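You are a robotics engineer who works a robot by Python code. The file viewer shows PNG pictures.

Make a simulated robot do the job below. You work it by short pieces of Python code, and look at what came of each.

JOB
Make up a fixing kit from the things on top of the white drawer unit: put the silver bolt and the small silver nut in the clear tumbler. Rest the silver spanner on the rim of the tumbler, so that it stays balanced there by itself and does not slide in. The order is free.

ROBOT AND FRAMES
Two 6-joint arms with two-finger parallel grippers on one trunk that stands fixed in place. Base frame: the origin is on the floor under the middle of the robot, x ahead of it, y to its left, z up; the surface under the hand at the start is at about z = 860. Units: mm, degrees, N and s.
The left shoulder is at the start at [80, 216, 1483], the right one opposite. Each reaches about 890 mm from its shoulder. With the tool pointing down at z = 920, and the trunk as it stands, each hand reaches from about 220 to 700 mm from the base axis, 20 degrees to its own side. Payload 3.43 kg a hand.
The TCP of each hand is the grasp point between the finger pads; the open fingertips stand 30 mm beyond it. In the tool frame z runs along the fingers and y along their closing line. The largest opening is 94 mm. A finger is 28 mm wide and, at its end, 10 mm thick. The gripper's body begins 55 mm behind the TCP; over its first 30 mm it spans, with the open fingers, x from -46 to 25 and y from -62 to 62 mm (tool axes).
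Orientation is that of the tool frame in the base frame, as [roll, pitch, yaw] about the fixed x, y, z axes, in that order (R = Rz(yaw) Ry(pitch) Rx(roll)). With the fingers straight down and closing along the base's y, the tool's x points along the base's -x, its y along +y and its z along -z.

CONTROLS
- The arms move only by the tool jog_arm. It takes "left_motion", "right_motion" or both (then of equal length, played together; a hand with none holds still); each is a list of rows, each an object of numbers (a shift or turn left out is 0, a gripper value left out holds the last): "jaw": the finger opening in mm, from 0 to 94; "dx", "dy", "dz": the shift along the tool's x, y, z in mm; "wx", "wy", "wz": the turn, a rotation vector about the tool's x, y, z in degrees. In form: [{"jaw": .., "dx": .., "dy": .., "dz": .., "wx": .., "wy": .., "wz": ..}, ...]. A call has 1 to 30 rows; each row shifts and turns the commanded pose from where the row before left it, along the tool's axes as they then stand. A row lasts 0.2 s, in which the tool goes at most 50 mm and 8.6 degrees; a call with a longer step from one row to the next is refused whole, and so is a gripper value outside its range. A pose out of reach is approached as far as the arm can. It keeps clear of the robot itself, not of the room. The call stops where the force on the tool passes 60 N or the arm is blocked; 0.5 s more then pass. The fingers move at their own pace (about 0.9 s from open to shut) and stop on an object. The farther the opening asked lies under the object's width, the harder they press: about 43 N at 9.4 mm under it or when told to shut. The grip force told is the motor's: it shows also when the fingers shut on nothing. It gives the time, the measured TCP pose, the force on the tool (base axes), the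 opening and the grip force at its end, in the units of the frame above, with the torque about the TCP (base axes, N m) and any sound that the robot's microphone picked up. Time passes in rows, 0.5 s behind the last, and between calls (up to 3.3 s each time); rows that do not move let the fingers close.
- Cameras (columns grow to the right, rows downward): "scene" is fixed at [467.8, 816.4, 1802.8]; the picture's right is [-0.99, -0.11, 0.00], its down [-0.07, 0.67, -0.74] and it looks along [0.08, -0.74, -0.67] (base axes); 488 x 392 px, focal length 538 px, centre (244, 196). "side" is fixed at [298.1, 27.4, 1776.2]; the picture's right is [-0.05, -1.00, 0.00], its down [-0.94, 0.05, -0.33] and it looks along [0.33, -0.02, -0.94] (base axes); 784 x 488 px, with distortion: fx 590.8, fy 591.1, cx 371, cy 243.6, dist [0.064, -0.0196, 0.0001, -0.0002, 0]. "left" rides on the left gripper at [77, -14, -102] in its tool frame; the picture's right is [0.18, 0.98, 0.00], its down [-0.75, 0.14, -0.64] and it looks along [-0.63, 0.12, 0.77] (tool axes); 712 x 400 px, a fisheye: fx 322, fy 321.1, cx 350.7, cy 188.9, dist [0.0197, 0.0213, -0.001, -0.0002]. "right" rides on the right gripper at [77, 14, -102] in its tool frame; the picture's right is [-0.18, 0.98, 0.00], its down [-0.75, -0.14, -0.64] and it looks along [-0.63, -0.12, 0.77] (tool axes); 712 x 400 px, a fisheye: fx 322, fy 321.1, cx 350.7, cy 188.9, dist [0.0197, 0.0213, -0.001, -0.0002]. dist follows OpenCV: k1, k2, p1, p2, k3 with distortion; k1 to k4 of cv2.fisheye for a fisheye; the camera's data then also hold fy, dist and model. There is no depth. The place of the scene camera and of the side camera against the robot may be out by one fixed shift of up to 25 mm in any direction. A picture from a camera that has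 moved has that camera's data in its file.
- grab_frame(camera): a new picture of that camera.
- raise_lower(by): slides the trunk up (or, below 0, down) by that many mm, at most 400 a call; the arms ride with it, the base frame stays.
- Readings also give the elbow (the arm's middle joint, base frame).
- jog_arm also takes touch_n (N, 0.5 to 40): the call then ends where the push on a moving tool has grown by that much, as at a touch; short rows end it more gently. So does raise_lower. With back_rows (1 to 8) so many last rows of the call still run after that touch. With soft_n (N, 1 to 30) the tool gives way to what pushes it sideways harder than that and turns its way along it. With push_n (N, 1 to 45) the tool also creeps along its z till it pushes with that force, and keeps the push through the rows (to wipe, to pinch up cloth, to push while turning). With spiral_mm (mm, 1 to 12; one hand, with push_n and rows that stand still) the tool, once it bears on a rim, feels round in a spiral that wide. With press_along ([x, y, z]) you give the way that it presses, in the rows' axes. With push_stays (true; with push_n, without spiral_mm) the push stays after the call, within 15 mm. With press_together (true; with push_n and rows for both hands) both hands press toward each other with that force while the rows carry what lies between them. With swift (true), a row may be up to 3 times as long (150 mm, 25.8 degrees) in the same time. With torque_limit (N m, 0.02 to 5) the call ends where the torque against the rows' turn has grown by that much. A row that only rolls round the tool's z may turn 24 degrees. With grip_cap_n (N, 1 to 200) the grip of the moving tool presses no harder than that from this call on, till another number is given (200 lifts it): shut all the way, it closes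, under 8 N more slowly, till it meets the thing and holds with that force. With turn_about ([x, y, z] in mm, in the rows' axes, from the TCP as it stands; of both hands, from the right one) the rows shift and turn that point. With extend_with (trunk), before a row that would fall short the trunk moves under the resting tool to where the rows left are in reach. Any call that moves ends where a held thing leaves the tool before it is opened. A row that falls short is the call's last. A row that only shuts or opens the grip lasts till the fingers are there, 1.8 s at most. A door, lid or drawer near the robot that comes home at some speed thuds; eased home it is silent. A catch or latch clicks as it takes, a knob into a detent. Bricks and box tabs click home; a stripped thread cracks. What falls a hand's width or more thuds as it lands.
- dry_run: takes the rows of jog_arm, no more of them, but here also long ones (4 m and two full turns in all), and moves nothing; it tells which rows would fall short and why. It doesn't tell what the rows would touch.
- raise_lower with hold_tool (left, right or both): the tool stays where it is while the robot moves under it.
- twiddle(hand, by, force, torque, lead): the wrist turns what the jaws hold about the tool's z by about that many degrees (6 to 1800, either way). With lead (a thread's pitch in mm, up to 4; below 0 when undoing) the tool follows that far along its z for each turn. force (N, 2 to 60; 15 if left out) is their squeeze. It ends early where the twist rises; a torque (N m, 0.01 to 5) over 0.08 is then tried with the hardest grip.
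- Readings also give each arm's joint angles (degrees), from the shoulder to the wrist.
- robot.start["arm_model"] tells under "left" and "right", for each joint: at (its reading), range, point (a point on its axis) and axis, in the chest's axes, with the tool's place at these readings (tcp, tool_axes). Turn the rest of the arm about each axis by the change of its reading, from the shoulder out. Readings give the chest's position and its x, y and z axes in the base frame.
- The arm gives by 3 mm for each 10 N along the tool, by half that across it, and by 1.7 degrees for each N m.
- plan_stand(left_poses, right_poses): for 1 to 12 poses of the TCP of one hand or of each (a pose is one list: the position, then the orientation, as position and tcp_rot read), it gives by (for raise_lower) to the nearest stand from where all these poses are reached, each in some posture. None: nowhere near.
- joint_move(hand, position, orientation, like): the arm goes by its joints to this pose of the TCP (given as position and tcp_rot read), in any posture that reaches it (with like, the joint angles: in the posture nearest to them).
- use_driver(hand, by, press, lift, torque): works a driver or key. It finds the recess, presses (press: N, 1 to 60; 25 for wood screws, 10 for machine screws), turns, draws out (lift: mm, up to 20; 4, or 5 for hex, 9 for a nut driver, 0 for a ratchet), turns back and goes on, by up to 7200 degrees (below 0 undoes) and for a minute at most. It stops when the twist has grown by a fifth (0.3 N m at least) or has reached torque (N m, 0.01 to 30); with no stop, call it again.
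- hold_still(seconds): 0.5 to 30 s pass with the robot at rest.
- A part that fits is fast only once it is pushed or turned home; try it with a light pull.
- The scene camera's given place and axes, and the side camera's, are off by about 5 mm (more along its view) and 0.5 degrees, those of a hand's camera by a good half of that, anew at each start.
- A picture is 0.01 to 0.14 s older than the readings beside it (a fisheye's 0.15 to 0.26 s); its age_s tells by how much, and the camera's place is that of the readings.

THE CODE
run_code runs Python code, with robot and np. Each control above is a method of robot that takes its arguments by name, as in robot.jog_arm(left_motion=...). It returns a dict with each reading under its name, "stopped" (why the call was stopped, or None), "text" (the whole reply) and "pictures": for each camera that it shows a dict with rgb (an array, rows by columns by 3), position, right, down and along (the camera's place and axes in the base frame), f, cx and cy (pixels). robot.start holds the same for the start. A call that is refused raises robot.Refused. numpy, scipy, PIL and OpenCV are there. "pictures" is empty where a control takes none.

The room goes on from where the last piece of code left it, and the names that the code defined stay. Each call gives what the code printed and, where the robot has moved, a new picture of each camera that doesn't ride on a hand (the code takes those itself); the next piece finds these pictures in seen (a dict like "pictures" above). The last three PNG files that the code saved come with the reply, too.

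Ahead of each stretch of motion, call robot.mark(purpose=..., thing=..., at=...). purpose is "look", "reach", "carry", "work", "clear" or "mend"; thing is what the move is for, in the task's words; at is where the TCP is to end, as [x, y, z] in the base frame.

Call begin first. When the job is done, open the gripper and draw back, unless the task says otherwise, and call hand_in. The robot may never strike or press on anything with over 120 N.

Request:
begin()

```text
The code runs in /workdir/runs/start0.
t: 0.0
left_position: [682.9, 216.0, 1170.5]
left_tcp_rot: [-179.9, 0.1, -180.0]
left_ft_force: [0.1, -0.3, 0.0]
left_ft_torque: [0.01, -0.02, 0.02]
left_gripper_width: 94.0
left_grasp_force: 0.0
left_joint angles: [0.0, 49.3, 0.0, 65.9, 0.0, -115.2, 0.1]
left_elbow: [378.9, 216.9, 1275.6]
right_position: [681.8, -214.4, 1162.6]
right_tcp_rot: [180.0, -0.1, 180.0]
right_ft_force: [0.8, 0.2, -0.3]
right_ft_torque: [0.01, 0.02, -0.02]
right_gripper_width: 94.0
right_grasp_force: 0.0
right_joint angles: [0.0, 48.8, 0.0, 65.3, 0.0, -114.1, 0.0]
right_elbow: [376.2, -214.7, 1273.3]
trunk travel left (down, up): [-814.0, 26.0]
chest position: [0.6, 1.3, 1482.9]
chest axes: [[1.0, 0.0, -0.0004], [0.0, 1.0, 0.0], [0.0004, 0.0, 1.0]]
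at 0 s; pictures: scene, side
```

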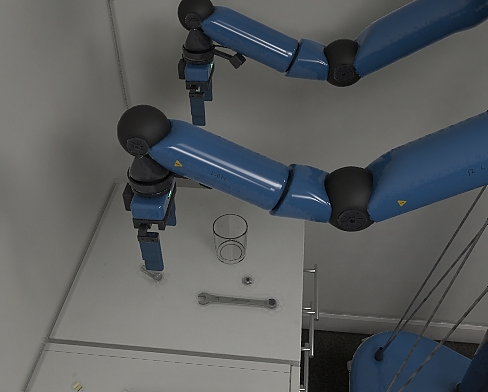

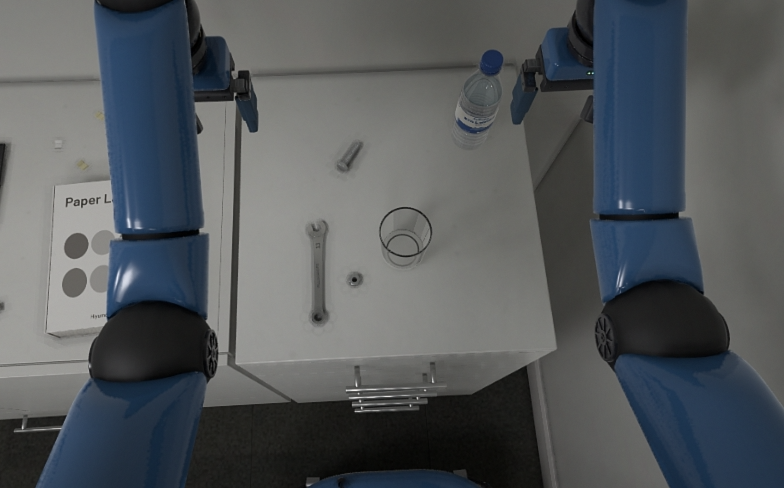

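```python
import cv2, json
from PIL import Image
print(robot.start.keys())
for k,v in robot.start.items():
    if k not in('pictures','text'): print(k, v)
P={}
for c in ['scene','side','left','right']:
    r=robot.grab_frame(camera=c)
    p=r['pictures'][c]; P[c]=p
    print(c,{k:v for k,v in p.items() if k!='rgb'})
def crop(img,x0,y0,x1,y1,s,name):
    a=cv2.resize(img[y0:y1,x0:x1],None,fx=s,fy=s,interpolation=cv2.INTER_CUBIC)
    Image.fromarray(a).save(name)
crop(P['side']['rgb'],280,120,460,340,5,'a.png')
crop(P['scene']['rgb'],120,190,310,330,5,'b.png')
Image.fromarray(np.vstack([P['left']['rgb'],P['right']['rgb']])).save('c.png')
```

```text
dict_keys(['stopped', 'text', 't', 'left_position', 'left_tcp_rot', 'left_ft_force', 'left_ft_torque', 'left_gripper_width', 'left_grasp_force', 'left_joint angles', 'left_elbow', 'right_position', 'right_tcp_rot', 'right_ft_force', 'right_ft_torque', 'right_gripper_width', 'right_grasp_force', 'right_joint angles', 'right_elbow', 'trunk travel left (down, up)', 'chest position', 'chest axes', 'pictures', 'arm_model'])
stopped None
t 0.0
left_position [682.9, 216.0, 1170.5]
left_tcp_rot [-179.9, 0.1, -180.0]
left_ft_force [0.1, -0.3, 0.0]
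left_ft_torque [0.01, -0.02, 0.02]
left_gripper_width 94.0
left_grasp_force 0.0
left_joint angles [0.0, 49.3, 0.0, 65.9, 0.0, -115.2, 0.1]
left_elbow [378.9, 216.9, 1275.6]
right_position [681.8, -214.4, 1162.6]
right_tcp_rot [180.0, -0.1, 180.0]
right_ft_force [0.8, 0.2, -0.3]
right_ft_torque [0.01, 0.02, -0.02]
right_gripper_width 94.0
right_grasp_force 0.0
right_joint angles [0.0, 48.8, 0.0, 65.3, 0.0, -114.1, 0.0]
right_elbow [376.2, -214.7, 1273.3]
trunk travel left (down, up) [-814.0, 26.0]
chest position [0.6, 1.3, 1482.9]
chest axes [[1.0, 0.0, -0.0004], [0.0, 1.0, 0.0], [0.0004, 0.0, 1.0]]
arm_model {'left': {'at': [0.0, 49.3, 0.0, 65.88, 0.03, -115.17, 0.09], 'range': [[-107.0, 107.0], [-66.0, 124.0], [0.0, 0.0], [2.0, 147.0], [-164.0, 164.0], [-115.0, 115.0], [-172.0, 172.0]], 'point': [[79.4, 215.6, 102.1], [79.5, 215.6, 0.2], [161.9, 215.6, -70.6], [378.5, 215.6, -208.0], [486.2, 215.6, -198.2], [681.6, 215.6, -106.3], [681.6, 215.6, -176.3]], 'axis': [[-0.0004, 0.0, 1.0], [0.0, -1.0, 0.0], [0.0, 0.0, 0.0], [0.0, -1.0, 0.0], [-0.9049, 0.0, -0.4257], [-0.0002, -1.0, 0.0005], [-0.0005, 0.0005, 1.0]], 'slides': [False, False, False, False, False, False, False], 'tcp': [681.7, 215.5, -311.3], 'tool_axes': [[-1.0, -0.0013, -0.0004], [-0.0013, 1.0, -0.0005], [0.0005, -0.0005, -1.0]]}, 'right': {'at': [0.0, 48.8, 0.0, 65.3, 0.0, -114.1, 0.02], 'range': [[-107.0, 107.0], [-66.0, 124.0], [0.0, 0.0], [2.0, 147.0], [-164.0, 164.0], [-115.0, 115.0], [-172.0, 172.0]], 'point': [[79.4, -215.6, 102.1], [79.5, -215.6, 0.2], [161.3, -215.6, -71.4], [376.6, -215.6, -210.5], [484.5, -215.6, -202.8], [681.6, -215.6, -114.6], [681.6, -215.6, -184.6]], 'axis': [[0.0004, 0.0, -1.0], [0.0, -1.0, 0.0], [0.0, 0.0, 0.0], [0.0, -1.0, 0.0], [0.9127, 0.0, 0.4086], [0.0, -1.0, 0.0], [0.0004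, 0.0, -1.0]], 'slides': [False, False, False, False, False, False, False], 'tcp': [681.7, -215.6, -319.6], 'tool_axes': [[-1.0, 0.0004, -0.0004], [0.0004, 1.0, 0.0], [0.0004, 0.0, -1.0]]}}
scene {'position': array([ 467.8,  816.4, 1802.8]), 'right': array([-0.9938, -0.1112,  0.    ]), 'down': array([-0.0746,  0.6668, -0.7415]), 'along': array([ 0.0824, -0.7369, -0.6709]), 'f': 538.5, 'cx': 244.0, 'cy': 196.0, 'age_s': 0.075}
side {'position': array([ 298.1,   27.4, 1776.2]), 'right': array([-0.0483, -0.9988,  0.    ]), 'down': array([-0.9438,  0.0457, -0.3273]), 'along': array([ 0.327 , -0.0158, -0.9449]), 'f': 590.8, 'cx': 371.0, 'cy': 243.6, 'fy': 591.1, 'dist': array([ 0.064 , -0.0196,  0.0001, -0.0002,  0.    ]), 'model': 'radial', 'age_s': 0.121}
left {'position': array([ 605.4,  200.6, 1272.9]), 'right': array([-1.853e-01,  9.827e-01, -3.000e-04]), 'down': array([0.7544, 0.1424, 0.6408]), 'along': array([ 0.6298,  0.1186, -0.7677]), 'f': 322.0, 'cx': 350.7, 'cy': 188.9, 'fy': 321.1, 'dist': array([ 0.0197,  0.0213, -0.001 , -0.0002]), 'model': 'fisheye', 'age_s': 0.211}
right {'position': array([ 604.5, -201.5, 1264.4]), 'right': array([ 1.847e-01,  9.828e-01, -2.000e-04]), 'down': array([ 0.7523, -0.1412,  0.6435]), 'along': array([ 0.6324, -0.119 , -0.7655]), 'f': 322.0, 'cx': 350.7, 'cy': 188.9, 'fy': 321.1, 'dist': array([ 0.0197,  0.0213, -0.001 , -0.0002]), 'model': 'fisheye', 'age_s': 0.204}
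at 0 s; pictures: a.png, b.png, c.png
```

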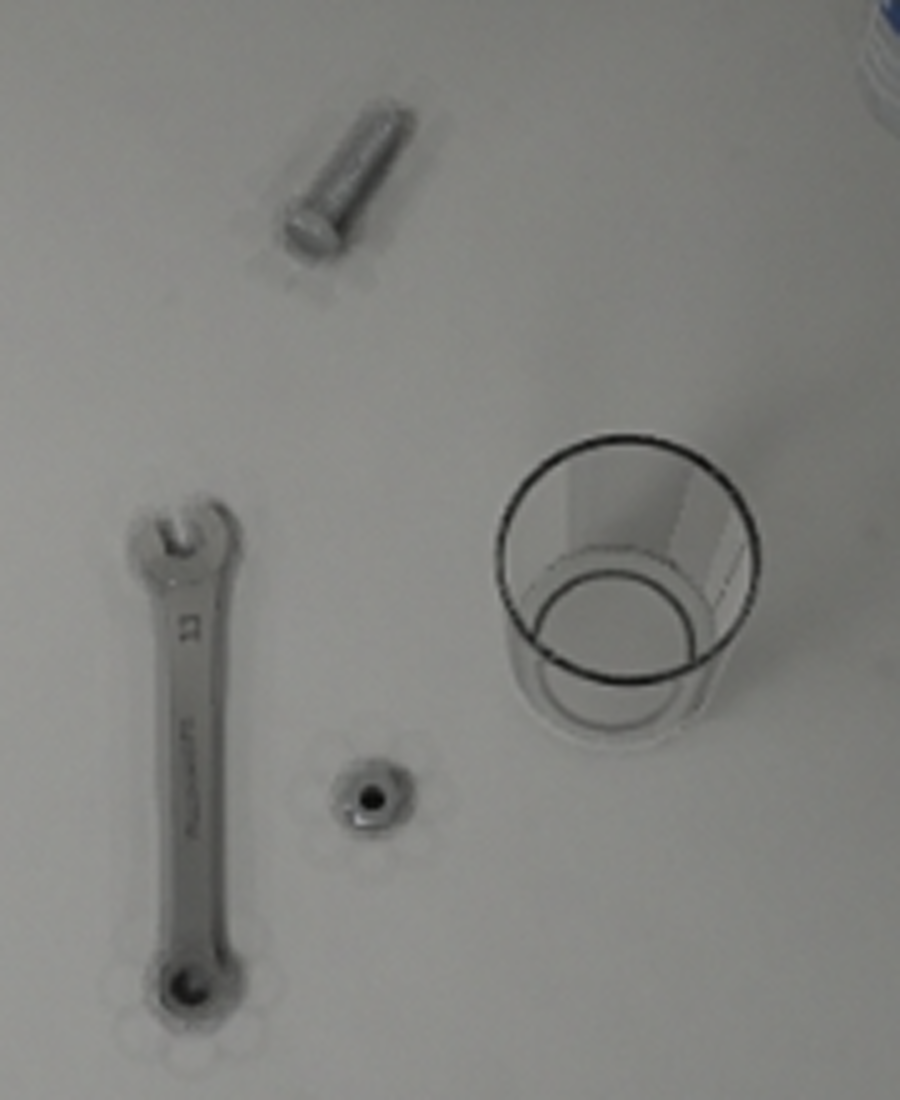

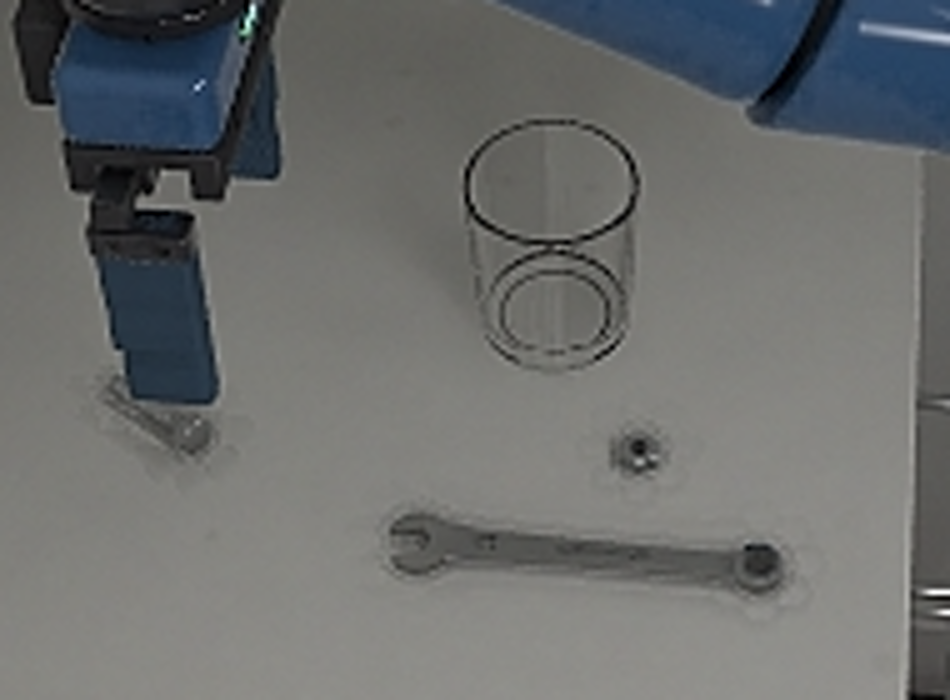

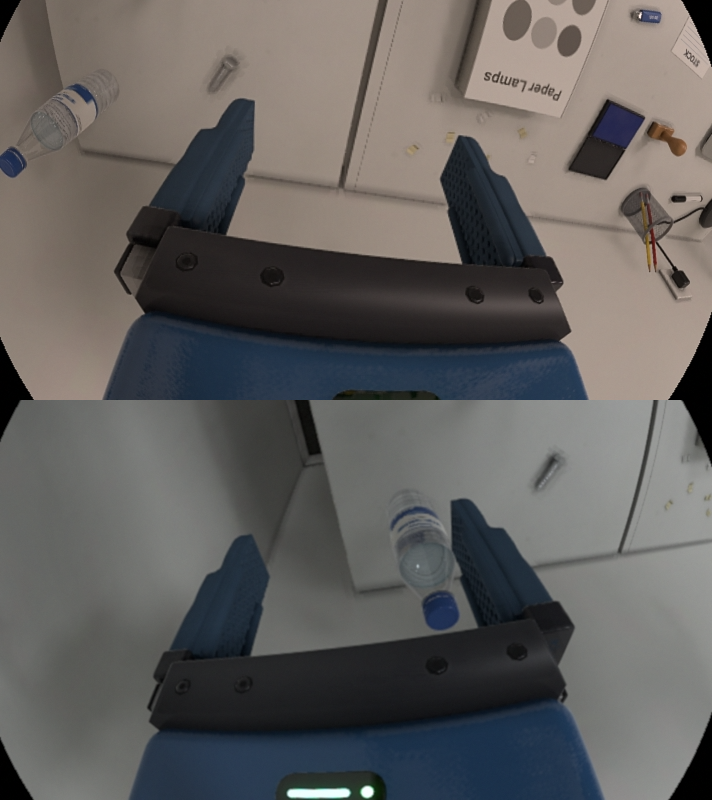

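```python
from scipy.spatial.transform import Rotation as Rot
from scipy.optimize import least_squares
def ray(p,u,v):
    fx=p['f'];fy=p.get('fy',fx)
    K=np.array([[fx,0,p['cx']],[0,fy,p['cy']],[0,0,1.]])
    pt=np.array([[[u,v]]],float)
    m=p.get('model')
    if m=='fisheye': x,y=cv2.fisheye.undistortPoints(pt,K,np.array(p['dist'],float))[0,0]
    elif m=='radial': x,y=cv2.undistortPoints(pt,K,np.array(p['dist'],float))[0,0]
    else: x,y=(u-p['cx'])/fx,(v-p['cy'])/fy
    d=x*np.array(p['right'])+y*np.array(p['down'])+np.array(p['along'])
    return np.array(p['position'],float),d/np.linalg.norm(d)
def proj(p,X):
    X=np.atleast_2d(np.array(X,float))-p['position']
    c=np.stack([X@p['right'],X@p['down'],X@p['along']],1)
    fx=p['f'];fy=p.get('fy',fx)
    x=c[:,0]/c[:,2];y=c[:,1]/c[:,2];m=p.get('model')
    if m=='fisheye':
        r=np.hypot(c[:,0],c[:,1]);th=np.arctan2(r,c[:,2]);k=p['dist']
        td=th*(1+k[0]*th**2+k[1]*th**4+k[2]*th**6+k[3]*th**8)
        x=c[:,0]/r*td;y=c[:,1]/r*td
    elif m=='radial':
        k1,k2,p1,p2,k3=p['dist'];r2=x*x+y*y;s=1+k1*r2+k2*r2**2+k3*r2**3
        x,y=x*s+2*p1*x*y+p2*(r2+2*x*x),y*s+p1*(r2+2*y*y)+2*p2*x*y
    return np.stack([fx*x+p['cx'],fy*y+p['cy']],1)
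def onz(p,u,v,z):
    o,d=ray(p,u,v);return o+d*(z-o[2])/d[2]
def tri(obs):
    A=np.zeros((3,3));b=np.zeros(3);rs=[ray(*o) for o in obs]
    for o,d in rs:
        M=np.eye(3)-np.outer(d,d);A+=M;b+=M@o
    X=np.linalg.solve(A,b)
    return X.round(1),[round(float(np.linalg.norm(np.cross(X-o,d))),1) for o,d in rs]
def cs(x,y): return (P['side'],280+(x+.5)/5-.5,120+(y+.5)/5-.5)
def cc(x,y): return (P['scene'],120+(x+.5)/5-.5,190+(y+.5)/5-.5)
print('nut',tri([cs(372,798),cc(638,447)]))
print('ring',tri([cs(191,987),cc(760,560)]))
print('jaw',tri([cs(180,550),cc(425,540)]))
print('13',tri([cs(190,628),cc(488,543)]))
print('bolt head',tri([cs(315,232),cc(194,434)]))
print('bolt tip',tri([cs(398,112),cc(110,390)]))
print('rim',tri([cs(628,560),cc(552,182)]))
print('bottom in',tri([cs(613,650),cc(556,311)]))
print('bolt head',tri([cs(315,232),cc(194,434),(P['left'],230,63),(P['right'],556,58)]))
print('bolt head',tri([(P['left'],230,63),(P['right'],556,58)]))
print('bolt tip',tri([(P['left'],213,90),(P['right'],538,88)]))
print('cap',tri([(P['left'],10,163),(P['right'],441,212),(P['side'],492,60)]))
crop(P['left']['rgb'],190,30,270,110,8,'a.png')
crop(P['right']['rgb'],510,30,590,110,8,'b.png')
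```

```text
nut (array([552.5,  43.8, 850.5]), [6.1, 6.1])
ring (array([492.9, 103.2, 854. ]), [5.8, 5.8])
jaw (array([640.4, 104.6, 850.1]), [7.1, 7.1])
13 (array([613.2, 102. , 848.5]), [7.2, 7.2])
bolt head (array([755.3,  55.9, 849.1]), [7.8, 7.8])
bolt tip (array([804.5,  25.5, 839.1]), [9.1, 9.1])
rim (array([600.6, -38.1, 932.9]), [5.9, 5.9])
bottom in (array([600.6, -37.8, 846. ]), [6.3, 6.3])
bolt head (array([753.7,  61.1, 858.5]), [8.6, 9.4, 2.9, 3.6])
bolt head (array([754.7,  63.4, 861.6]), [0.6, 0.6])
bolt tip (array([798.8,  37.7, 861.7]), [0.2, 0.2])
cap (array([ 807.9, -163. , 1067.9]), [1.9, 3.6, 4.8])
at 0 s; pictures: a.png, b.png
```

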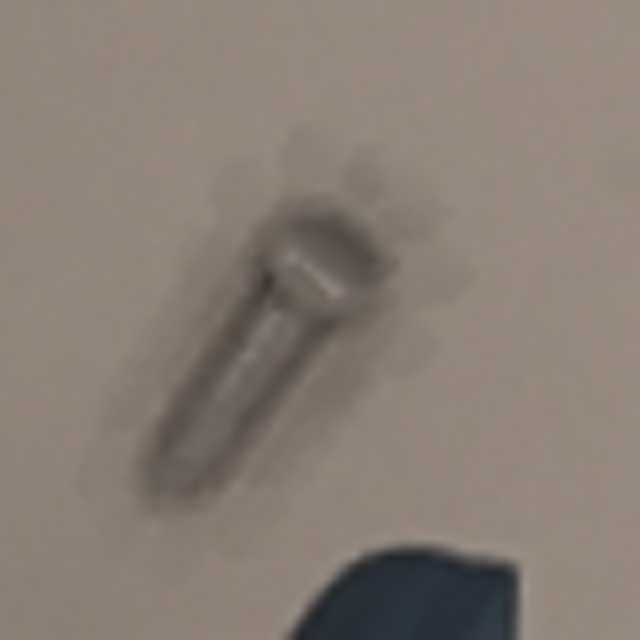

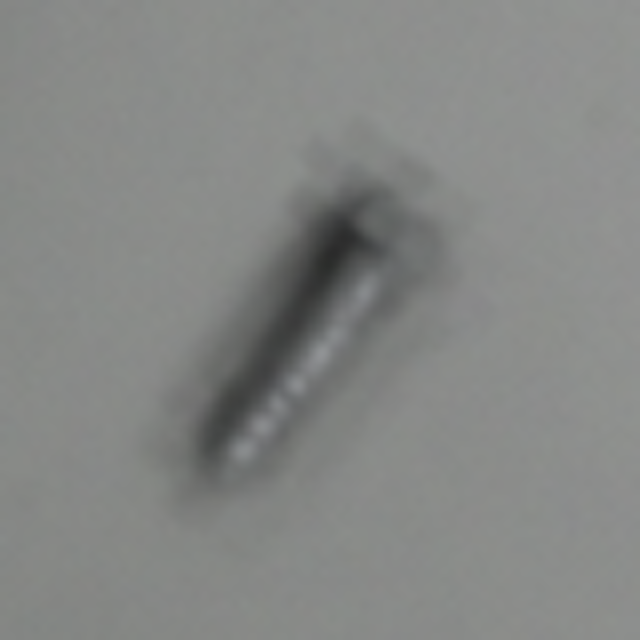

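```python
AM=robot.start['arm_model']['left']
ax=np.array(AM['axis']);pt=np.array(AM['point']);q0=np.array(AM['at']);rng=np.array(AM['range'])
T0=np.eye(4);T0[:3,:3]=np.array(AM['tool_axes']).T;T0[:3,3]=AM['tcp']
def fk(q,zc):
    T=np.eye(4)
    for i in range(7):
        if i==2: continue
        R=Rot.from_rotvec(ax[i]/np.linalg.norm(ax[i])*np.radians(q[i]-q0[i])).as_matrix()
        A=np.eye(4);A[:3,:3]=R;A[:3,3]=pt[i]-R@pt[i];T=T@A
    T=T@T0;T[:3,3]+=[0.6,1.3,zc];return T
idx=[0,1,3,4,5,6]
def ik(p,R,zc,qi=None):
    qi=np.array([-15,50,0,60,0,-100,0.]) if qi is None else np.array(qi,float)
    def f(x):
        q=np.zeros(7);q[idx]=x;T=fk(q,zc)
        return np.r_[T[:3,3]-p,200*Rot.from_matrix(T[:3,:3].T@R).as_rotvec()]
    s=least_squares(f,qi[idx]);q=np.zeros(7);q[idx]=s.x
    return q.round(1),round(float(np.linalg.norm(s.fun)),1)
def ori(head,tilt):
    # heading of tool -x (deg), forward lean of the fingers (deg)
    return (Rot.from_euler('z',head,degrees=True)*Rot.from_euler('y',-tilt,degrees=True)).as_matrix()@np.diag([-1.,1,-1])
def rpy(R): return Rot.from_matrix(R).as_euler('xyz',degrees=True)
print(ori(0,30)[:,2])
def tcp_from_tip(tip,R): return np.array(tip,float)-30*R[:,2]
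poses={'nut':(tcp_from_tip([552,45,861],ori(-55,15)),ori(-55,15)),
'nuthov':(np.array([535,70,1000.]),ori(-55,15)),
'tumhov':(np.array([600,-35,1020.]),ori(-40,0)),
'tumin':(np.array([600,-35,910.]),ori(-40,0)),
'bolt30':(tcp_from_tip([775,50,864],ori(-30,30)),ori(-30,30)),
'bolt35':(tcp_from_tip([775,50,865],ori(-30,35)),ori(-30,35)),
'bolt40':(tcp_from_tip([775,50,866],ori(-30,40)),ori(-30,40)),
'span':(np.array([567,103,887.]),ori(0,0)),
'spanhov':(np.array([575,50,1000.]),ori(0,0)),
}
for zc in [1420,1400,1380,1360]:
    print(zc)
    for k,(p,R) in poses.items(): print('  ',k,*ik(p,R,zc))
r=robot.plan_stand(left_poses=[list(p)+list(rpy(R)) for k,(p,R) in poses.items() if k not in('bolt30','bolt40')])
print(r['text'] if isinstance(r,dict) else r)
crop(P['left']['rgb'],400,110,580,290,5,'a.png')
crop(P['side']['rgb'],160,20,300,160,6,'b.png')
crop(P['scene']['rgb'],110,100,260,290,5,'c.png')
```

```text
[ 0.5        0.        -0.8660254]
1420
   nut [-15.6  15.8   0.   82.1   9.5 -86.2 -39.1] 0.0
   nuthov [ -13.7   16.5    0.   101.2   10.2 -106.1  -37.5] 0.0
   tumhov [ -25.9   40.4    0.    66.5    0.  -106.9  -14.1] 0.0
   tumin [-25.9  40.2   0.   47.    0.  -87.2 -14.1] 0.0
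   bolt30 [-10.5  53.4   0.   12.5  15.4 -36.7 -29.3] 12.7
   bolt35 [ -9.8  52.3   0.   12.5  21.  -32.6 -34.6] 5.2
   bolt40 [ -9.2  48.    0.   18.7  26.1 -31.3 -38.9] 0.0
   span [-13.2  23.9   0.   70.7   0.  -94.5  13.2] 0.0
   spanhov [ -18.6   29.9    0.    81.3    0.  -111.2   18.6] 0.0
1400
   nut [-15.6  15.9   0.   85.4   9.5 -89.6 -38.5] 0.0
   nuthov [ -13.7   17.7    0.   103.3   10.4 -109.3  -36.8] 0.0
   tumhov [ -25.9   41.2    0.    68.7    0.  -109.9  -14.1] 0.0
   tumin [-25.9  39.5   0.   51.8   0.  -91.4 -14.1] 0.0
   bolt30 [-10.4  55.1   0.   12.5  15.1 -39.5 -28.8] 4.0
   bolt35 [ -9.8  47.6   0.   25.8  17.4 -41.5 -30. ] 0.0
   bolt40 [ -9.2  42.4   0.   33.8  20.8 -40.  -32.5] 0.0
   span [-13.2  23.8   0.   74.3   0.  -98.1  13.2] 0.0
   spanhov [ -18.6   30.8    0.    83.5    0.  -114.3   18.6] 0.0
1380
   nut [-15.6  16.3   0.   88.5   9.5 -93.1 -37.9] 0.0
   nuthov [ -13.7   19.1    0.   105.2   10.7 -112.5  -36.2] 0.0
   tumhov [ -25.9   42.1    0.    70.7    0.  -112.8  -14.1] 0.0
   tumin [-25.9  39.3   0.   55.9   0.  -95.2 -14.1] 0.0
   bolt30 [-10.3  50.3   0.   26.2  12.9 -48.7 -25.8] 0.0
   bolt35 [ -9.8  44.3   0.   36.2  15.4 -48.2 -27.2] 0.0
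   bolt40 [ -9.2  40.2   0.   41.7  18.7 -45.4 -29.6] 0.0
   span [ -13.2   24.     0.    77.6    0.  -101.6   13.2] 0.0
   spanhov [ -18.6   31.9    0.    85.4    0.  -117.3   18.6] 0.0
1360
   nut [-15.6  16.8   0.   91.3   9.5 -96.4 -37.3] 0.0
   nuthov [ -13.7   20.6    0.   106.9   10.9 -115.7  -35.5] 0.0
   tumhov [ -25.9   43.2    0.    72.3    0.  -115.5  -14.1] 0.0
   tumin [-25.9  39.3   0.   59.5   0.  -98.8 -14.1] 0.0
   bolt30 [-10.3  47.5   0.   35.6  11.8 -55.1 -24. ] 0.0
   bolt35 [ -9.8  42.7   0.   42.9  14.4 -53.2 -25.5] 0.0
   bolt40 [ -9.2  38.9   0.   47.7  17.4 -49.9 -27.6] 0.0
   span [ -13.2   24.4    0.    80.6    0.  -105.    13.2] 0.0
   spanhov [ -18.6   33.1    0.    87.1    0.  -120.2   18.6] 0.0
by: None
at 0 s; pictures: scene, side, a.png, b.png, c.png
```

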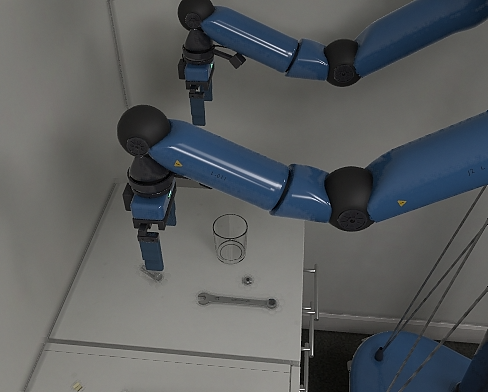

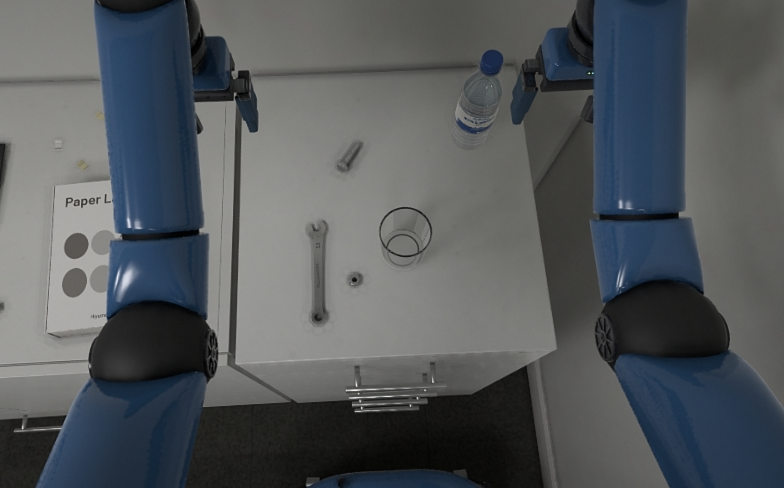

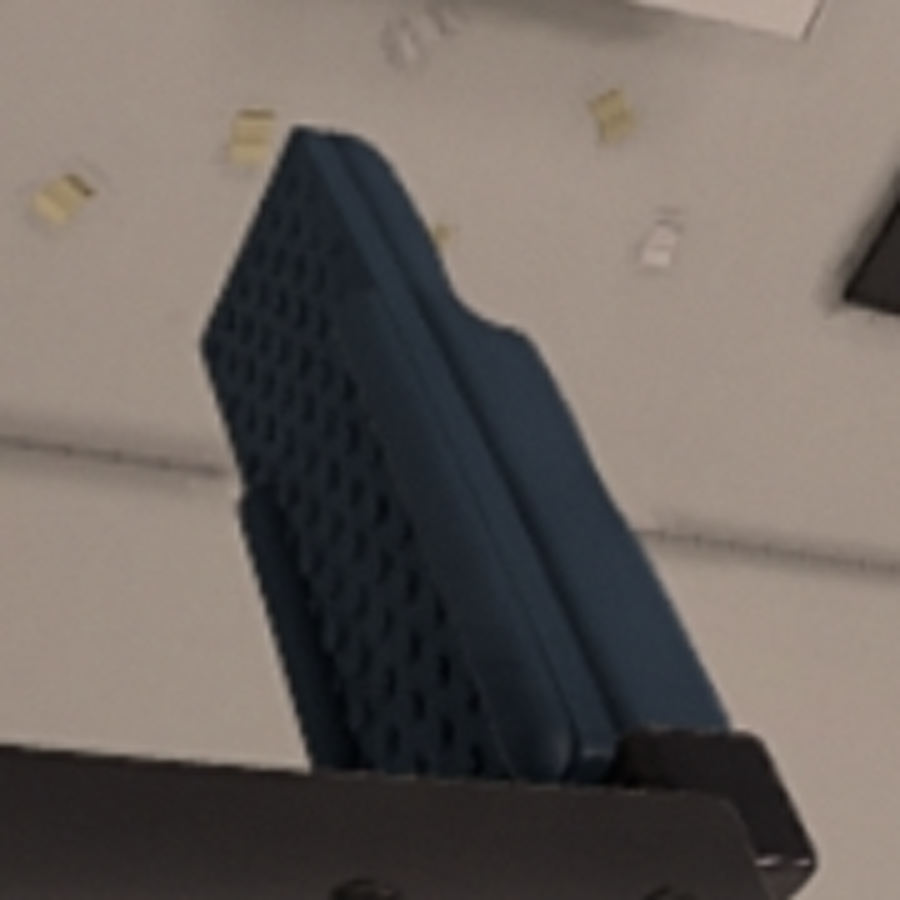

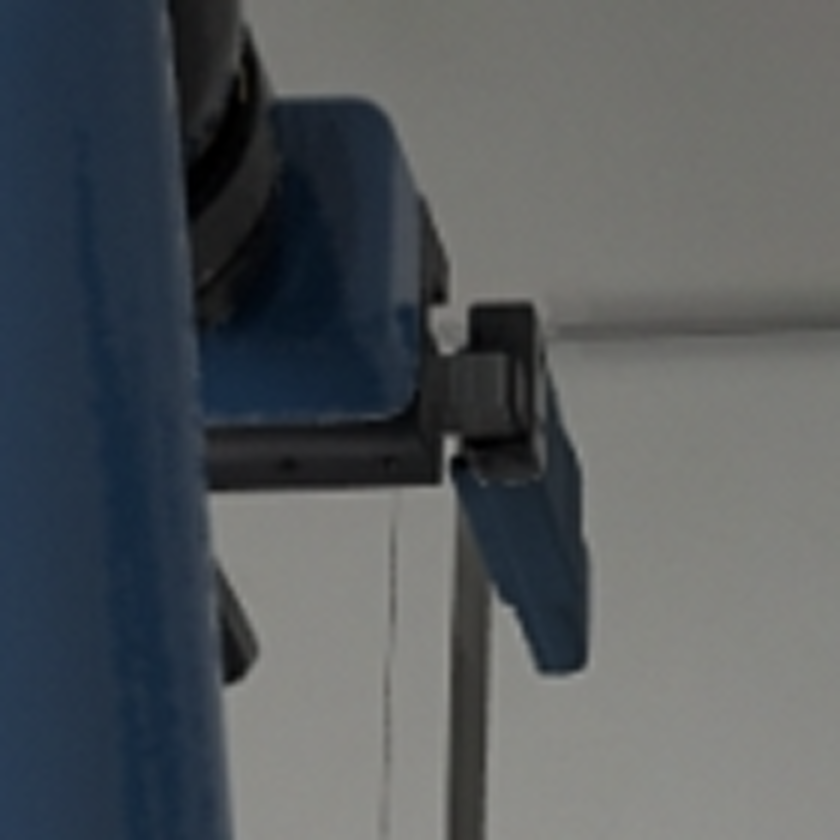

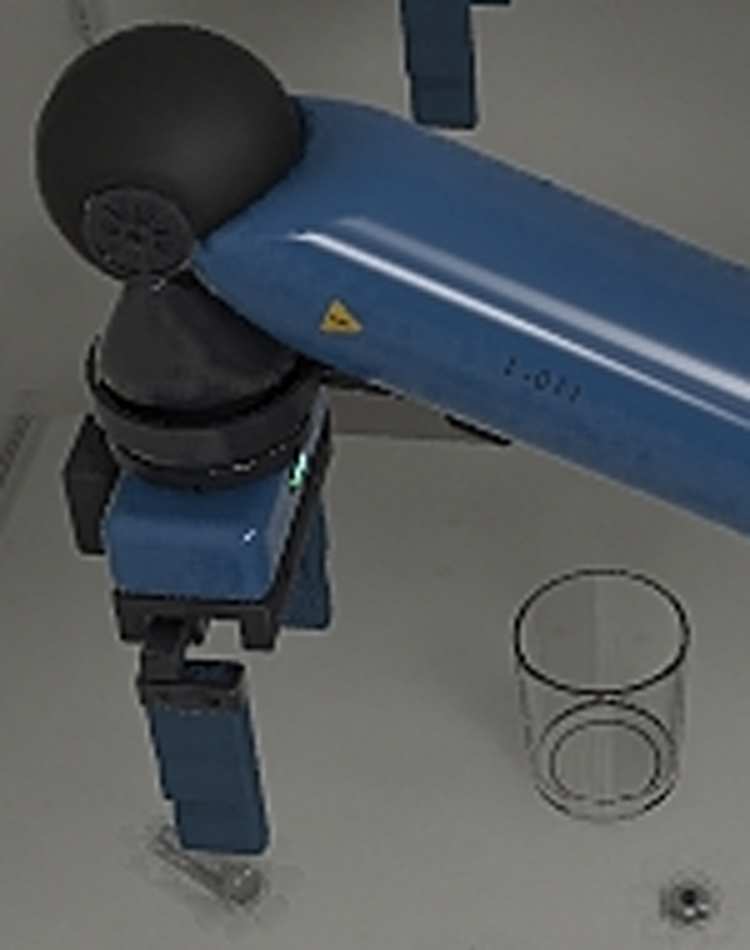

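```python
from scipy.interpolate import PchipInterpolator, CubicSpline
from scipy.spatial.transform import Slerp
S={'r':robot.start}
def cur():
    r=S['r'];return np.array(r['left_position'],float),Rot.from_euler('xyz',r['left_tcp_rot'],degrees=True).as_matrix()
def plan(wps,jaw=None,jaw_span=(0,1),v=38,w=7,start=None,nmin=3,ease=True):
    """wps: list of (p,R); smooth path through them; returns rows, poses"""
    p0,R0=cur() if start is None else start
    ps=[p0]+[np.array(a[0],float) for a in wps];Rs=[R0]+[a[1] for a in wps]
    rv=[Rot.from_matrix(R0.T@R).as_rotvec() for R in Rs]
    s=[0]
    for i in range(1,len(ps)):
        s.append(s[-1]+max(np.linalg.norm(ps[i]-ps[i-1])/v,np.degrees(Rot.from_matrix(Rs[i-1].T@Rs[i]).magnitude())/w,1e-3))
    f=PchipInterpolator(s,np.hstack([ps,rv]))
    n=max(nmin,int(np.ceil(s[-1]*(1.25 if ease else 1))))
    while True:
        t=np.linspace(0,1,n+1)
        if ease:
            tt=np.linspace(0,1,401);vv=np.minimum(1,np.minimum(tt/0.22,(1-tt)/0.3)+0.08);c=np.r_[0,np.cumsum((vv[1:]+vv[:-1])/2)];u=np.interp(t,tt,c/c[-1])
        else: u=t
        X=f(u*s[-1]);poses=[(x[:3],R0@Rot.from_rotvec(x[3:]).as_matrix()) for x in X]
        rows=[];ok=True
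        for i in range(n):
            (pa,Ra),(pb,Rb)=poses[i],poses[i+1]
            d=Ra.T@(pb-pa);ww=np.degrees(Rot.from_matrix(Ra.T@Rb).as_rotvec())
            if np.linalg.norm(d)>min(49,v*1.25) or np.linalg.norm(ww)>8.4: ok=False
            row=dict(zip(['dx','dy','dz','wx','wy','wz'],[round(float(a),3) for a in np.r_[d,ww]]))
            if jaw is not None:
                a=np.clip((t[i+1]-jaw_span[0])/(jaw_span[1]-jaw_span[0]),0,1)
                if a>0: row['jaw']=round(float(jaw[0]+a*(jaw[1]-jaw[0])),1)
            rows.append(row)
        if ok: return rows,poses
        n+=1
def show(r):
    print({k:r[k] for k in ['stopped','t','left_position','left_tcp_rot','left_ft_force','left_ft_torque','left_gripper_width','left_grasp_force','left_joint angles','chest position','right_position'] if k in r})
    ex=[l for l in r['text'].split('\n') if not l.startswith(('left_','right_','t:','chest','trunk'))]
    if ex: print(ex)
def go(rows,**kw):
    r=robot.jog_arm(left_motion=rows,**kw);S['r']=r;show(r);return r
def snap(c='left'):
    return robot.grab_frame(camera=c)['pictures'][c]
def chk(poses,zc):
    q=np.array(S['r']['left_joint angles']);out=[]
    for p,R in poses:
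        q,e=ik(p,R,zc,q);out.append((p.round(0).tolist(),q.tolist(),e))
    for o in out: print(o)
for ks in (['nut','nuthov','tumhov','tumin','span'],['bolt35'],['bolt30'],['bolt40'],['bolt35','tumhov','tumin']):
    r=robot.plan_stand(left_poses=[list(poses[k][0])+list(rpy(poses[k][1])) for k in ks]);print(ks,r['text'])
p0,R0=cur()
rows,ps=plan([([600,120,1040],ori(-28,8)),([535,70,985],ori(-55,15))],jaw=(94,48),start=(p0-[0,0,90],R0))
chk(ps,1393)
```

```text
['nut', 'nuthov', 'tumhov', 'tumin', 'span'] by: -100.0
['bolt35'] by: -400.0
['bolt30'] by: -400.0
['bolt40'] by: -400.0
['bolt35', 'tumhov', 'tumin'] by: None
([683.0, 216.0, 1080.0], [-0.1, 49.3, 0.0, 65.7, 0.1, -114.9, 0.1], 0.0)
([677.0, 208.0, 1078.0], [-0.8, 47.7, 0.0, 68.4, 0.1, -115.5, -1.0], 0.0)
([663.0, 190.0, 1073.0], [-2.5, 44.2, 0.0, 74.2, 0.3, -116.4, -3.6], 0.0)
([644.0, 166.0, 1064.0], [-4.9, 39.7, 0.0, 81.0, 0.8, -117.0, -7.4], 0.0)
([625.0, 145.0, 1055.0], [-7.0, 35.7, 0.0, 86.6, 1.5, -116.8, -11.3], 0.0)
([607.0, 127.0, 1044.0], [-8.9, 31.9, 0.0, 91.1, 2.4, -116.1, -15.3], 0.0)
([590.0, 111.0, 1033.0], [-10.5, 28.4, 0.0, 94.9, 3.5, -114.9, -19.6], 0.0)
([574.0, 97.0, 1021.0], [-11.8, 25.1, 0.0, 97.9, 5.0, -113.3, -24.1], 0.0)
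([558.0, 85.0, 1008.0], [-12.8, 21.9, 0.0, 100.2, 6.9, -111.5, -28.7], 0.0)
([546.0, 76.0, 996.0], [-13.4, 19.4, 0.0, 101.6, 8.6, -109.7, -32.9], 0.0)
([538.0, 72.0, 988.0], [-13.6, 17.9, 0.0, 102.2, 9.8, -108.5, -35.8], 0.0)
([535.0, 70.0, 985.0], [-13.7, 17.2, 0.0, 102.5, 10.4, -108.0, -37.1], 0.0)
at 0 s; pictures: scene, side
```

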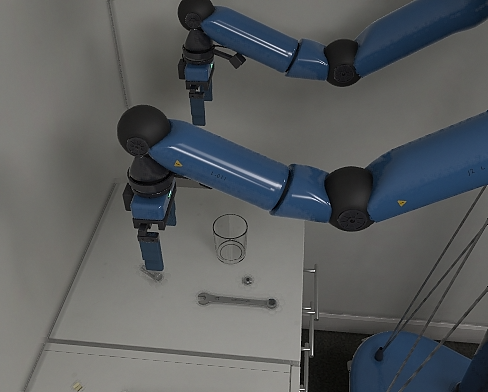

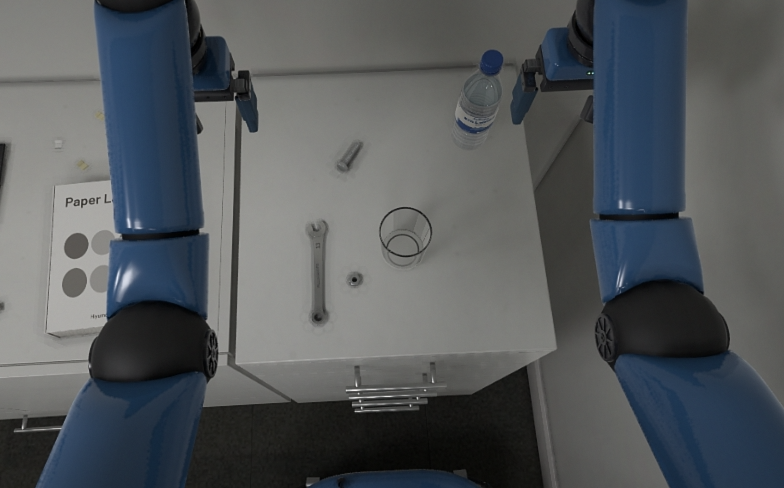

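```python
def onerow(p,R,start=None):
    p0,R0=cur() if start is None else start
    d=R0.T@(np.array(p)-p0);ww=np.degrees(Rot.from_matrix(R0.T@R).as_rotvec())
    return dict(zip(['dx','dy','dz','wx','wy','wz'],[round(float(a),3) for a in np.r_[d,ww]]))
for th in (30,35,40,45,50):
    R=ori(-30,th);p=tcp_from_tip([775,50,857+14*np.sin(np.radians(th))],R)
    r=robot.dry_run(left_motion=[onerow(p,R)]);print(th,r['text'])
    print('   stand',robot.plan_stand(left_poses=[list(p)+list(rpy(R))])['text'])
    # same pose relative to a trunk 90 lower
    r=robot.dry_run(left_motion=[onerow(p+[0,0,90],R)]);print('   +90',r['text'], ik(p,R,1393))
    print('   stand+90',robot.plan_stand(left_poses=[list(p+[0,0,90])+list(rpy(R))])['text'])
```

```text
30 left hand would fall short: row 1 (row 1: the arm is stretched; short by 78.0 mm and 10.0 degrees; the last pose is in reach with the trunk moved by -100.0 mm; with extend_with the robot looks for a place from which the rows are in reach)
   stand by: -400.0
   +90 every row is in reach (array([-10.3,  55.7,   0. ,  12.5,  15. , -40.5, -28.6]), 1.1)
   stand+90 by: -300.0
35 left hand would fall short: row 1 (row 1: the arm is stretched; short by 61.0 mm and 9.0 degrees; the last pose is in reach with the trunk moved by -200.0 mm; with extend_with the robot looks for a place from which the rows are in reach)
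   stand by: -400.0
   +90 every row is in reach (array([ -9.8,  46.1,   0. ,  30.2,  16.5, -44.2, -28.8]), 0.0)
   stand+90 by: -300.0
40 left hand would fall short: row 1 (row 1: the arm is stretched; short by 48.0 mm and 7.0 degrees; the last pose is in reach with the trunk moved by -200.0 mm; with extend_with the robot looks for a place from which the rows are in reach)
   stand by: -400.0
   +90 every row is in reach (array([ -9.2,  41.5,   0. ,  36.9,  19.9, -42. , -31.3]), 0.0)
   stand+90 by: -300.0
45 left hand would fall short: row 1 (row 1: the arm is stretched; short by 41.0 mm and 7.0 degrees; the last pose is in reach with the trunk moved by -150.0 mm; with extend_with the robot looks for a place from which the rows are in reach)
   stand by: -400.0
   +90 every row is in reach (array([ -8.6,  38.1,   0. ,  40.7,  24.5, -38.4, -35.1]), 0.0)
   stand+90 by: -300.0
50 left hand would fall short: row 1 (row 1: the arm is stretched; short by 37.0 mm and 6.0 degrees; the last pose is in reach with the trunk moved by -150.0 mm; with extend_with the robot looks for a place from which the rows are in reach)
   stand by: -400.0
   +90 every row is in reach (array([ -8.1,  35.6,   0. ,  42.5,  30.6, -34.1, -40.5]), 0.0)
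   stand+90 by: -300.0
at 0 s; pictures: scene, side
```

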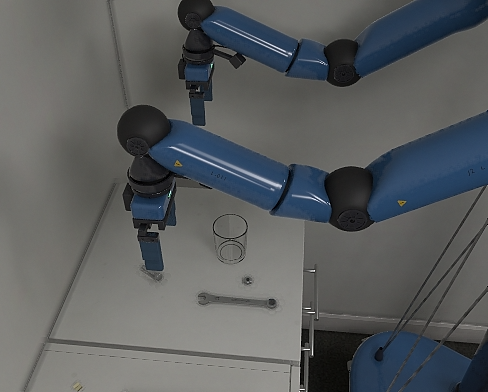

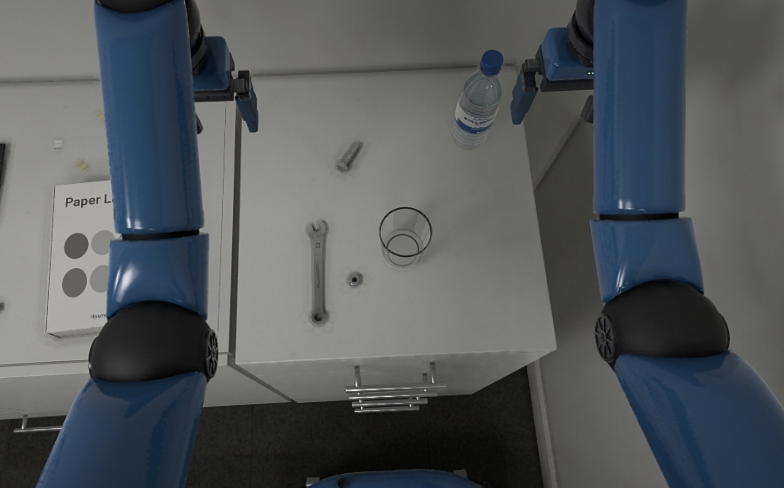

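```python
robot.mark(purpose='reach',thing='small silver nut',at=[545,52,888])
r=robot.raise_lower(by=-95);S['r']=r;show(r)
P1={'left':snap('left'),'right':snap('right')}
rows,ps=plan([([605,125,1025],ori(-28,10)),([535,70,975],ori(-55,15))],jaw=(94,46))
zc=r['chest position'][2]
chk(ps,zc)
d=robot.dry_run(left_motion=rows);print(d['text'])
if 'every row' in d['text']:
    go(rows)
    P2=snap('left')
    Image.fromarray(cv2.resize(P2['rgb'],None,fx=2,fy=2,interpolation=cv2.INTER_CUBIC)).save('a.png')
Image.fromarray(np.vstack([P1['left']['rgb'],P1['right']['rgb']])).save('c.png')
```

```text
{'stopped': None, 't': 1.7, 'left_position': [682.5, 215.1, 1075.7], 'left_tcp_rot': [-179.9, 0.1, -180.0], 'left_ft_force': [0.1, -0.6, -0.1], 'left_ft_torque': [-0.02, 0.0, -0.02], 'left_gripper_width': 94.0, 'left_grasp_force': 0.0, 'left_joint angles': [0.0, 49.4, 0.0, 65.9, 0.0, -115.3, 0.1], 'chest position': [-0.3, 0.9, 1387.3], 'right_position': [683.6, -214.7, 1068.7]}
([682.0, 215.0, 1076.0], [-0.1, 49.3, 0.0, 65.9, 0.1, -115.1, 0.2], 0.0)
([677.0, 208.0, 1073.0], [-0.8, 47.6, 0.0, 68.5, 0.2, -115.3, -0.9], 0.0)
([665.0, 192.0, 1065.0], [-2.3, 43.9, 0.0, 74.2, 0.5, -115.4, -3.6], 0.0)
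([648.0, 171.0, 1054.0], [-4.3, 39.2, 0.0, 80.9, 1.1, -115.0, -7.5], 0.0)
([631.0, 151.0, 1042.0], [-6.2, 35.0, 0.0, 86.4, 2.0, -114.1, -11.5], 0.0)
([613.0, 133.0, 1031.0], [-7.9, 31.1, 0.0, 90.8, 3.0, -113.1, -15.6], 0.0)
([596.0, 117.0, 1019.0], [-9.5, 27.6, 0.0, 94.3, 4.2, -111.9, -20.0], 0.0)
([579.0, 102.0, 1007.0], [-10.9, 24.3, 0.0, 97.2, 5.7, -110.6, -24.5], 0.0)
([562.0, 88.0, 995.0], [-12.1, 21.3, 0.0, 99.5, 7.4, -109.3, -29.2], 0.0)
([548.0, 78.0, 985.0], [-13.0, 18.9, 0.0, 101.0, 8.9, -108.2, -33.3], 0.0)
([539.0, 72.0, 978.0], [-13.5, 17.5, 0.0, 101.7, 9.9, -107.6, -36.0], 0.0)
([535.0, 70.0, 975.0], [-13.7, 16.9, 0.0, 102.0, 10.3, -107.3, -37.2], 0.0)
every row is in reach
{'stopped': None, 't': 4.3, 'left_position': [533.2, 70.7, 974.8], 'left_tcp_rot': [-179.8, 15.0, 125.3], 'left_ft_force': [-0.7, 0.0, 0.6], 'left_ft_torque': [0.01, 0.01, 0.0], 'left_gripper_width': 45.7, 'left_grasp_force': 0.1, 'left_joint angles': [-13.5, 17.0, 0.0, 102.3, 10.5, -107.8, -37.1], 'chest position': [-0.4, 0.8, 1387.3], 'right_position': [682.7, -216.1, 1067.6]}
["left joints allow a turn about the tool's z of: [130.0, -210.0]"]
at 4 s; pictures: scene, side, a.png, c.png
```

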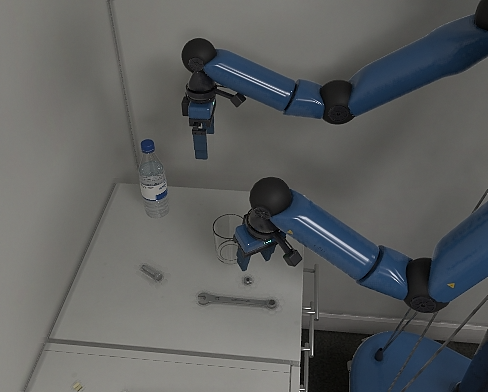

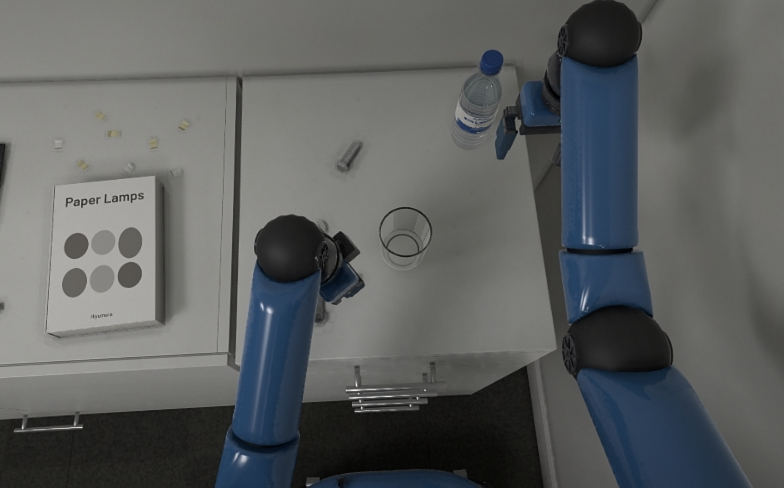

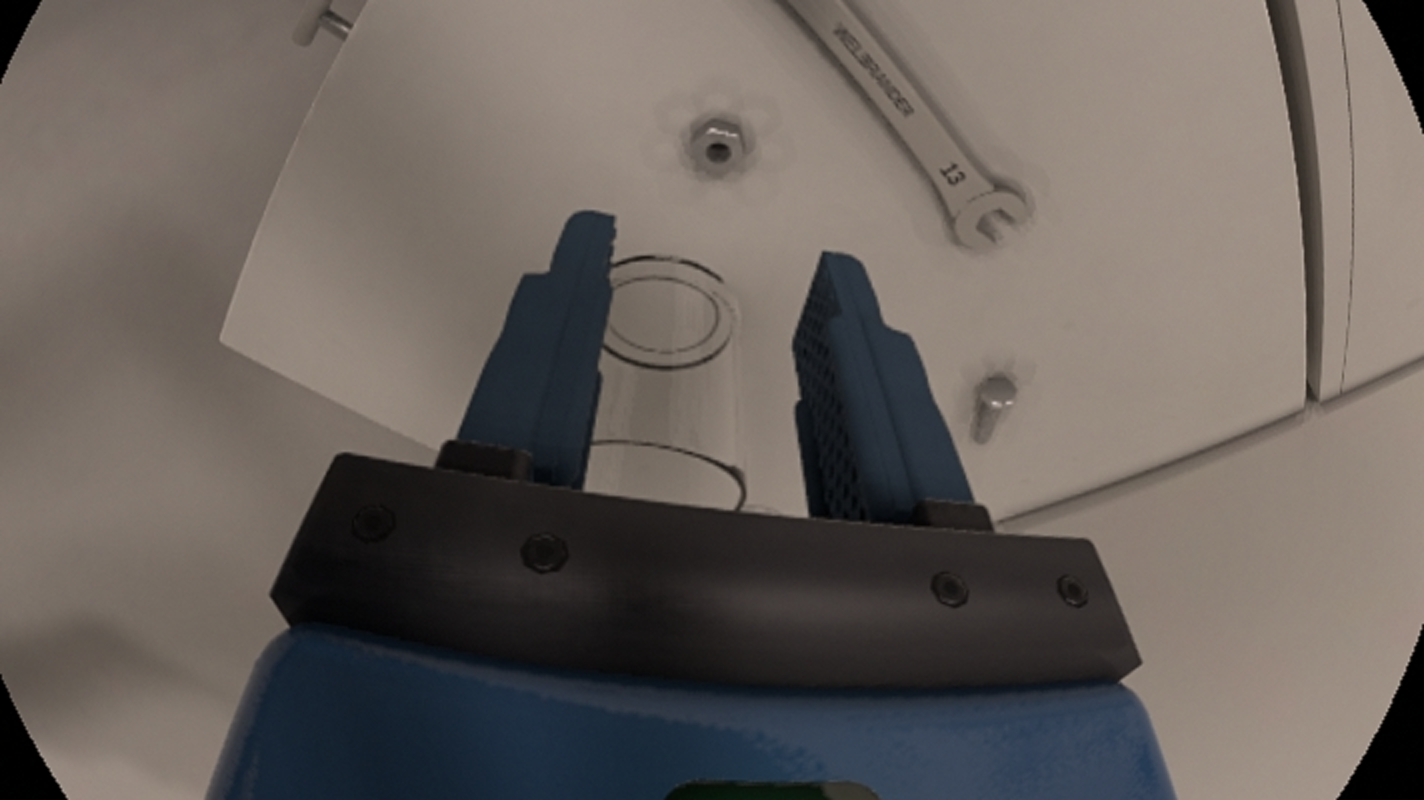

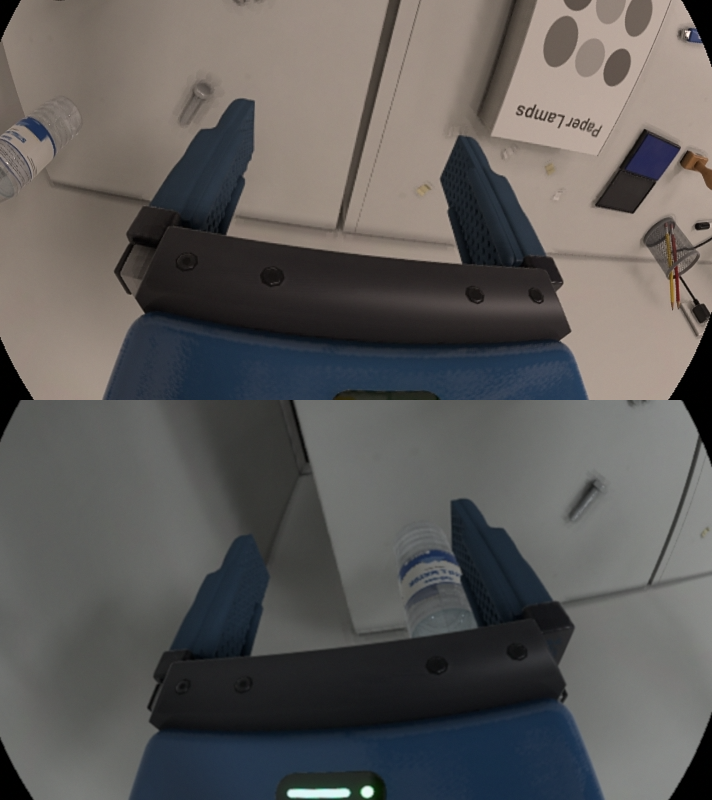

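```python
def avg(c,n=6):
    ps=[snap(c) for i in range(n)];p=dict(ps[-1]);p['rgb']=np.mean([a['rgb'] for a in ps],0).round().astype(np.uint8);return p
P2=avg('left');S2=avg('side');C2=avg('scene');R2=avg('right')
def enh(a):
    a=a.astype(float);lo,hi=np.percentile(a,0.3),np.percentile(a,99.9);return np.clip((a-lo)/(hi-lo)*255,0,255).astype(np.uint8)
def zoom(img,x0,y0,x1,y1,s,name=None,step=10,marks=None,grid=True):
    a=enh(cv2.resize(img[y0:y1,x0:x1],None,fx=s,fy=s,interpolation=cv2.INTER_CUBIC)).copy()
    if grid:
        for x in range((x0//step+1)*step,x1,step):
            X=int((x-x0+.5)*s);cv2.line(a,(X,0),(X,8),(255,255,0),1);cv2.putText(a,str(x),(X-12,20),0,0.38,(255,255,0),1)
        for y in range((y0//step+1)*step,y1,step):
            Y=int((y-y0+.5)*s);cv2.line(a,(0,Y),(8,Y),(255,255,0),1);cv2.putText(a,str(y),(10,Y+4),0,0.38,(255,255,0),1)
    if marks is not None:
        for u,v in marks:
            if np.isfinite(u) and abs(u)<1e4 and abs(v)<1e4: cv2.circle(a,(int((u-x0+.5)*s),int((v-y0+.5)*s)),1,(255,0,0),-1)
    if name: Image.fromarray(a).save(name)
    return a
zoom(P2['rgb'],330,45,390,105,14,'a.png')
zoom(P2['rgb'],220,90,480,280,5,'b.png')
zoom(P2['rgb'],440,60,540,230,7,'c.png')
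print({k:v for k,v in P2.items() if k!='rgb'})
for z in (855,860,865,870): print(z,onz(P2,358.5,75.5,z),onz(*cs(372,798),z),onz(*cc(638,447),z))
```

```text
{'position': array([ 464.9,  145.2, 1055. ]), 'right': array([ 0.701 ,  0.7113, -0.0505]), 'down': array([ 0.4408, -0.3765,  0.8148]), 'along': array([ 0.5606, -0.5935, -0.5774]), 'f': 322.0, 'cx': 350.7, 'cy': 188.9, 'fy': 321.1, 'dist': array([ 0.0197,  0.0213, -0.001 , -0.0002]), 'model': 'fisheye', 'age_s': 0.203}
855 [559.69785869  45.63596348 855.        ] [557.44523582  42.37610548 855.        ] [546.25676987  50.15130086 855.        ]
860 [557.32791222  48.12506439 860.        ] [556.03758691  42.29481963 860.        ] [545.84288102  54.19354975 860.        ]
865 [554.95796576  50.61416531 865.        ] [554.629938    42.21353378 865.        ] [545.42899218  58.23579864 865.        ]
870 [552.58801929  53.10326622 870.        ] [553.22228908  42.13224793 870.        ] [545.01510333  62.27804752 870.        ]
at 4 s; pictures: a.png, b.png, c.png
```

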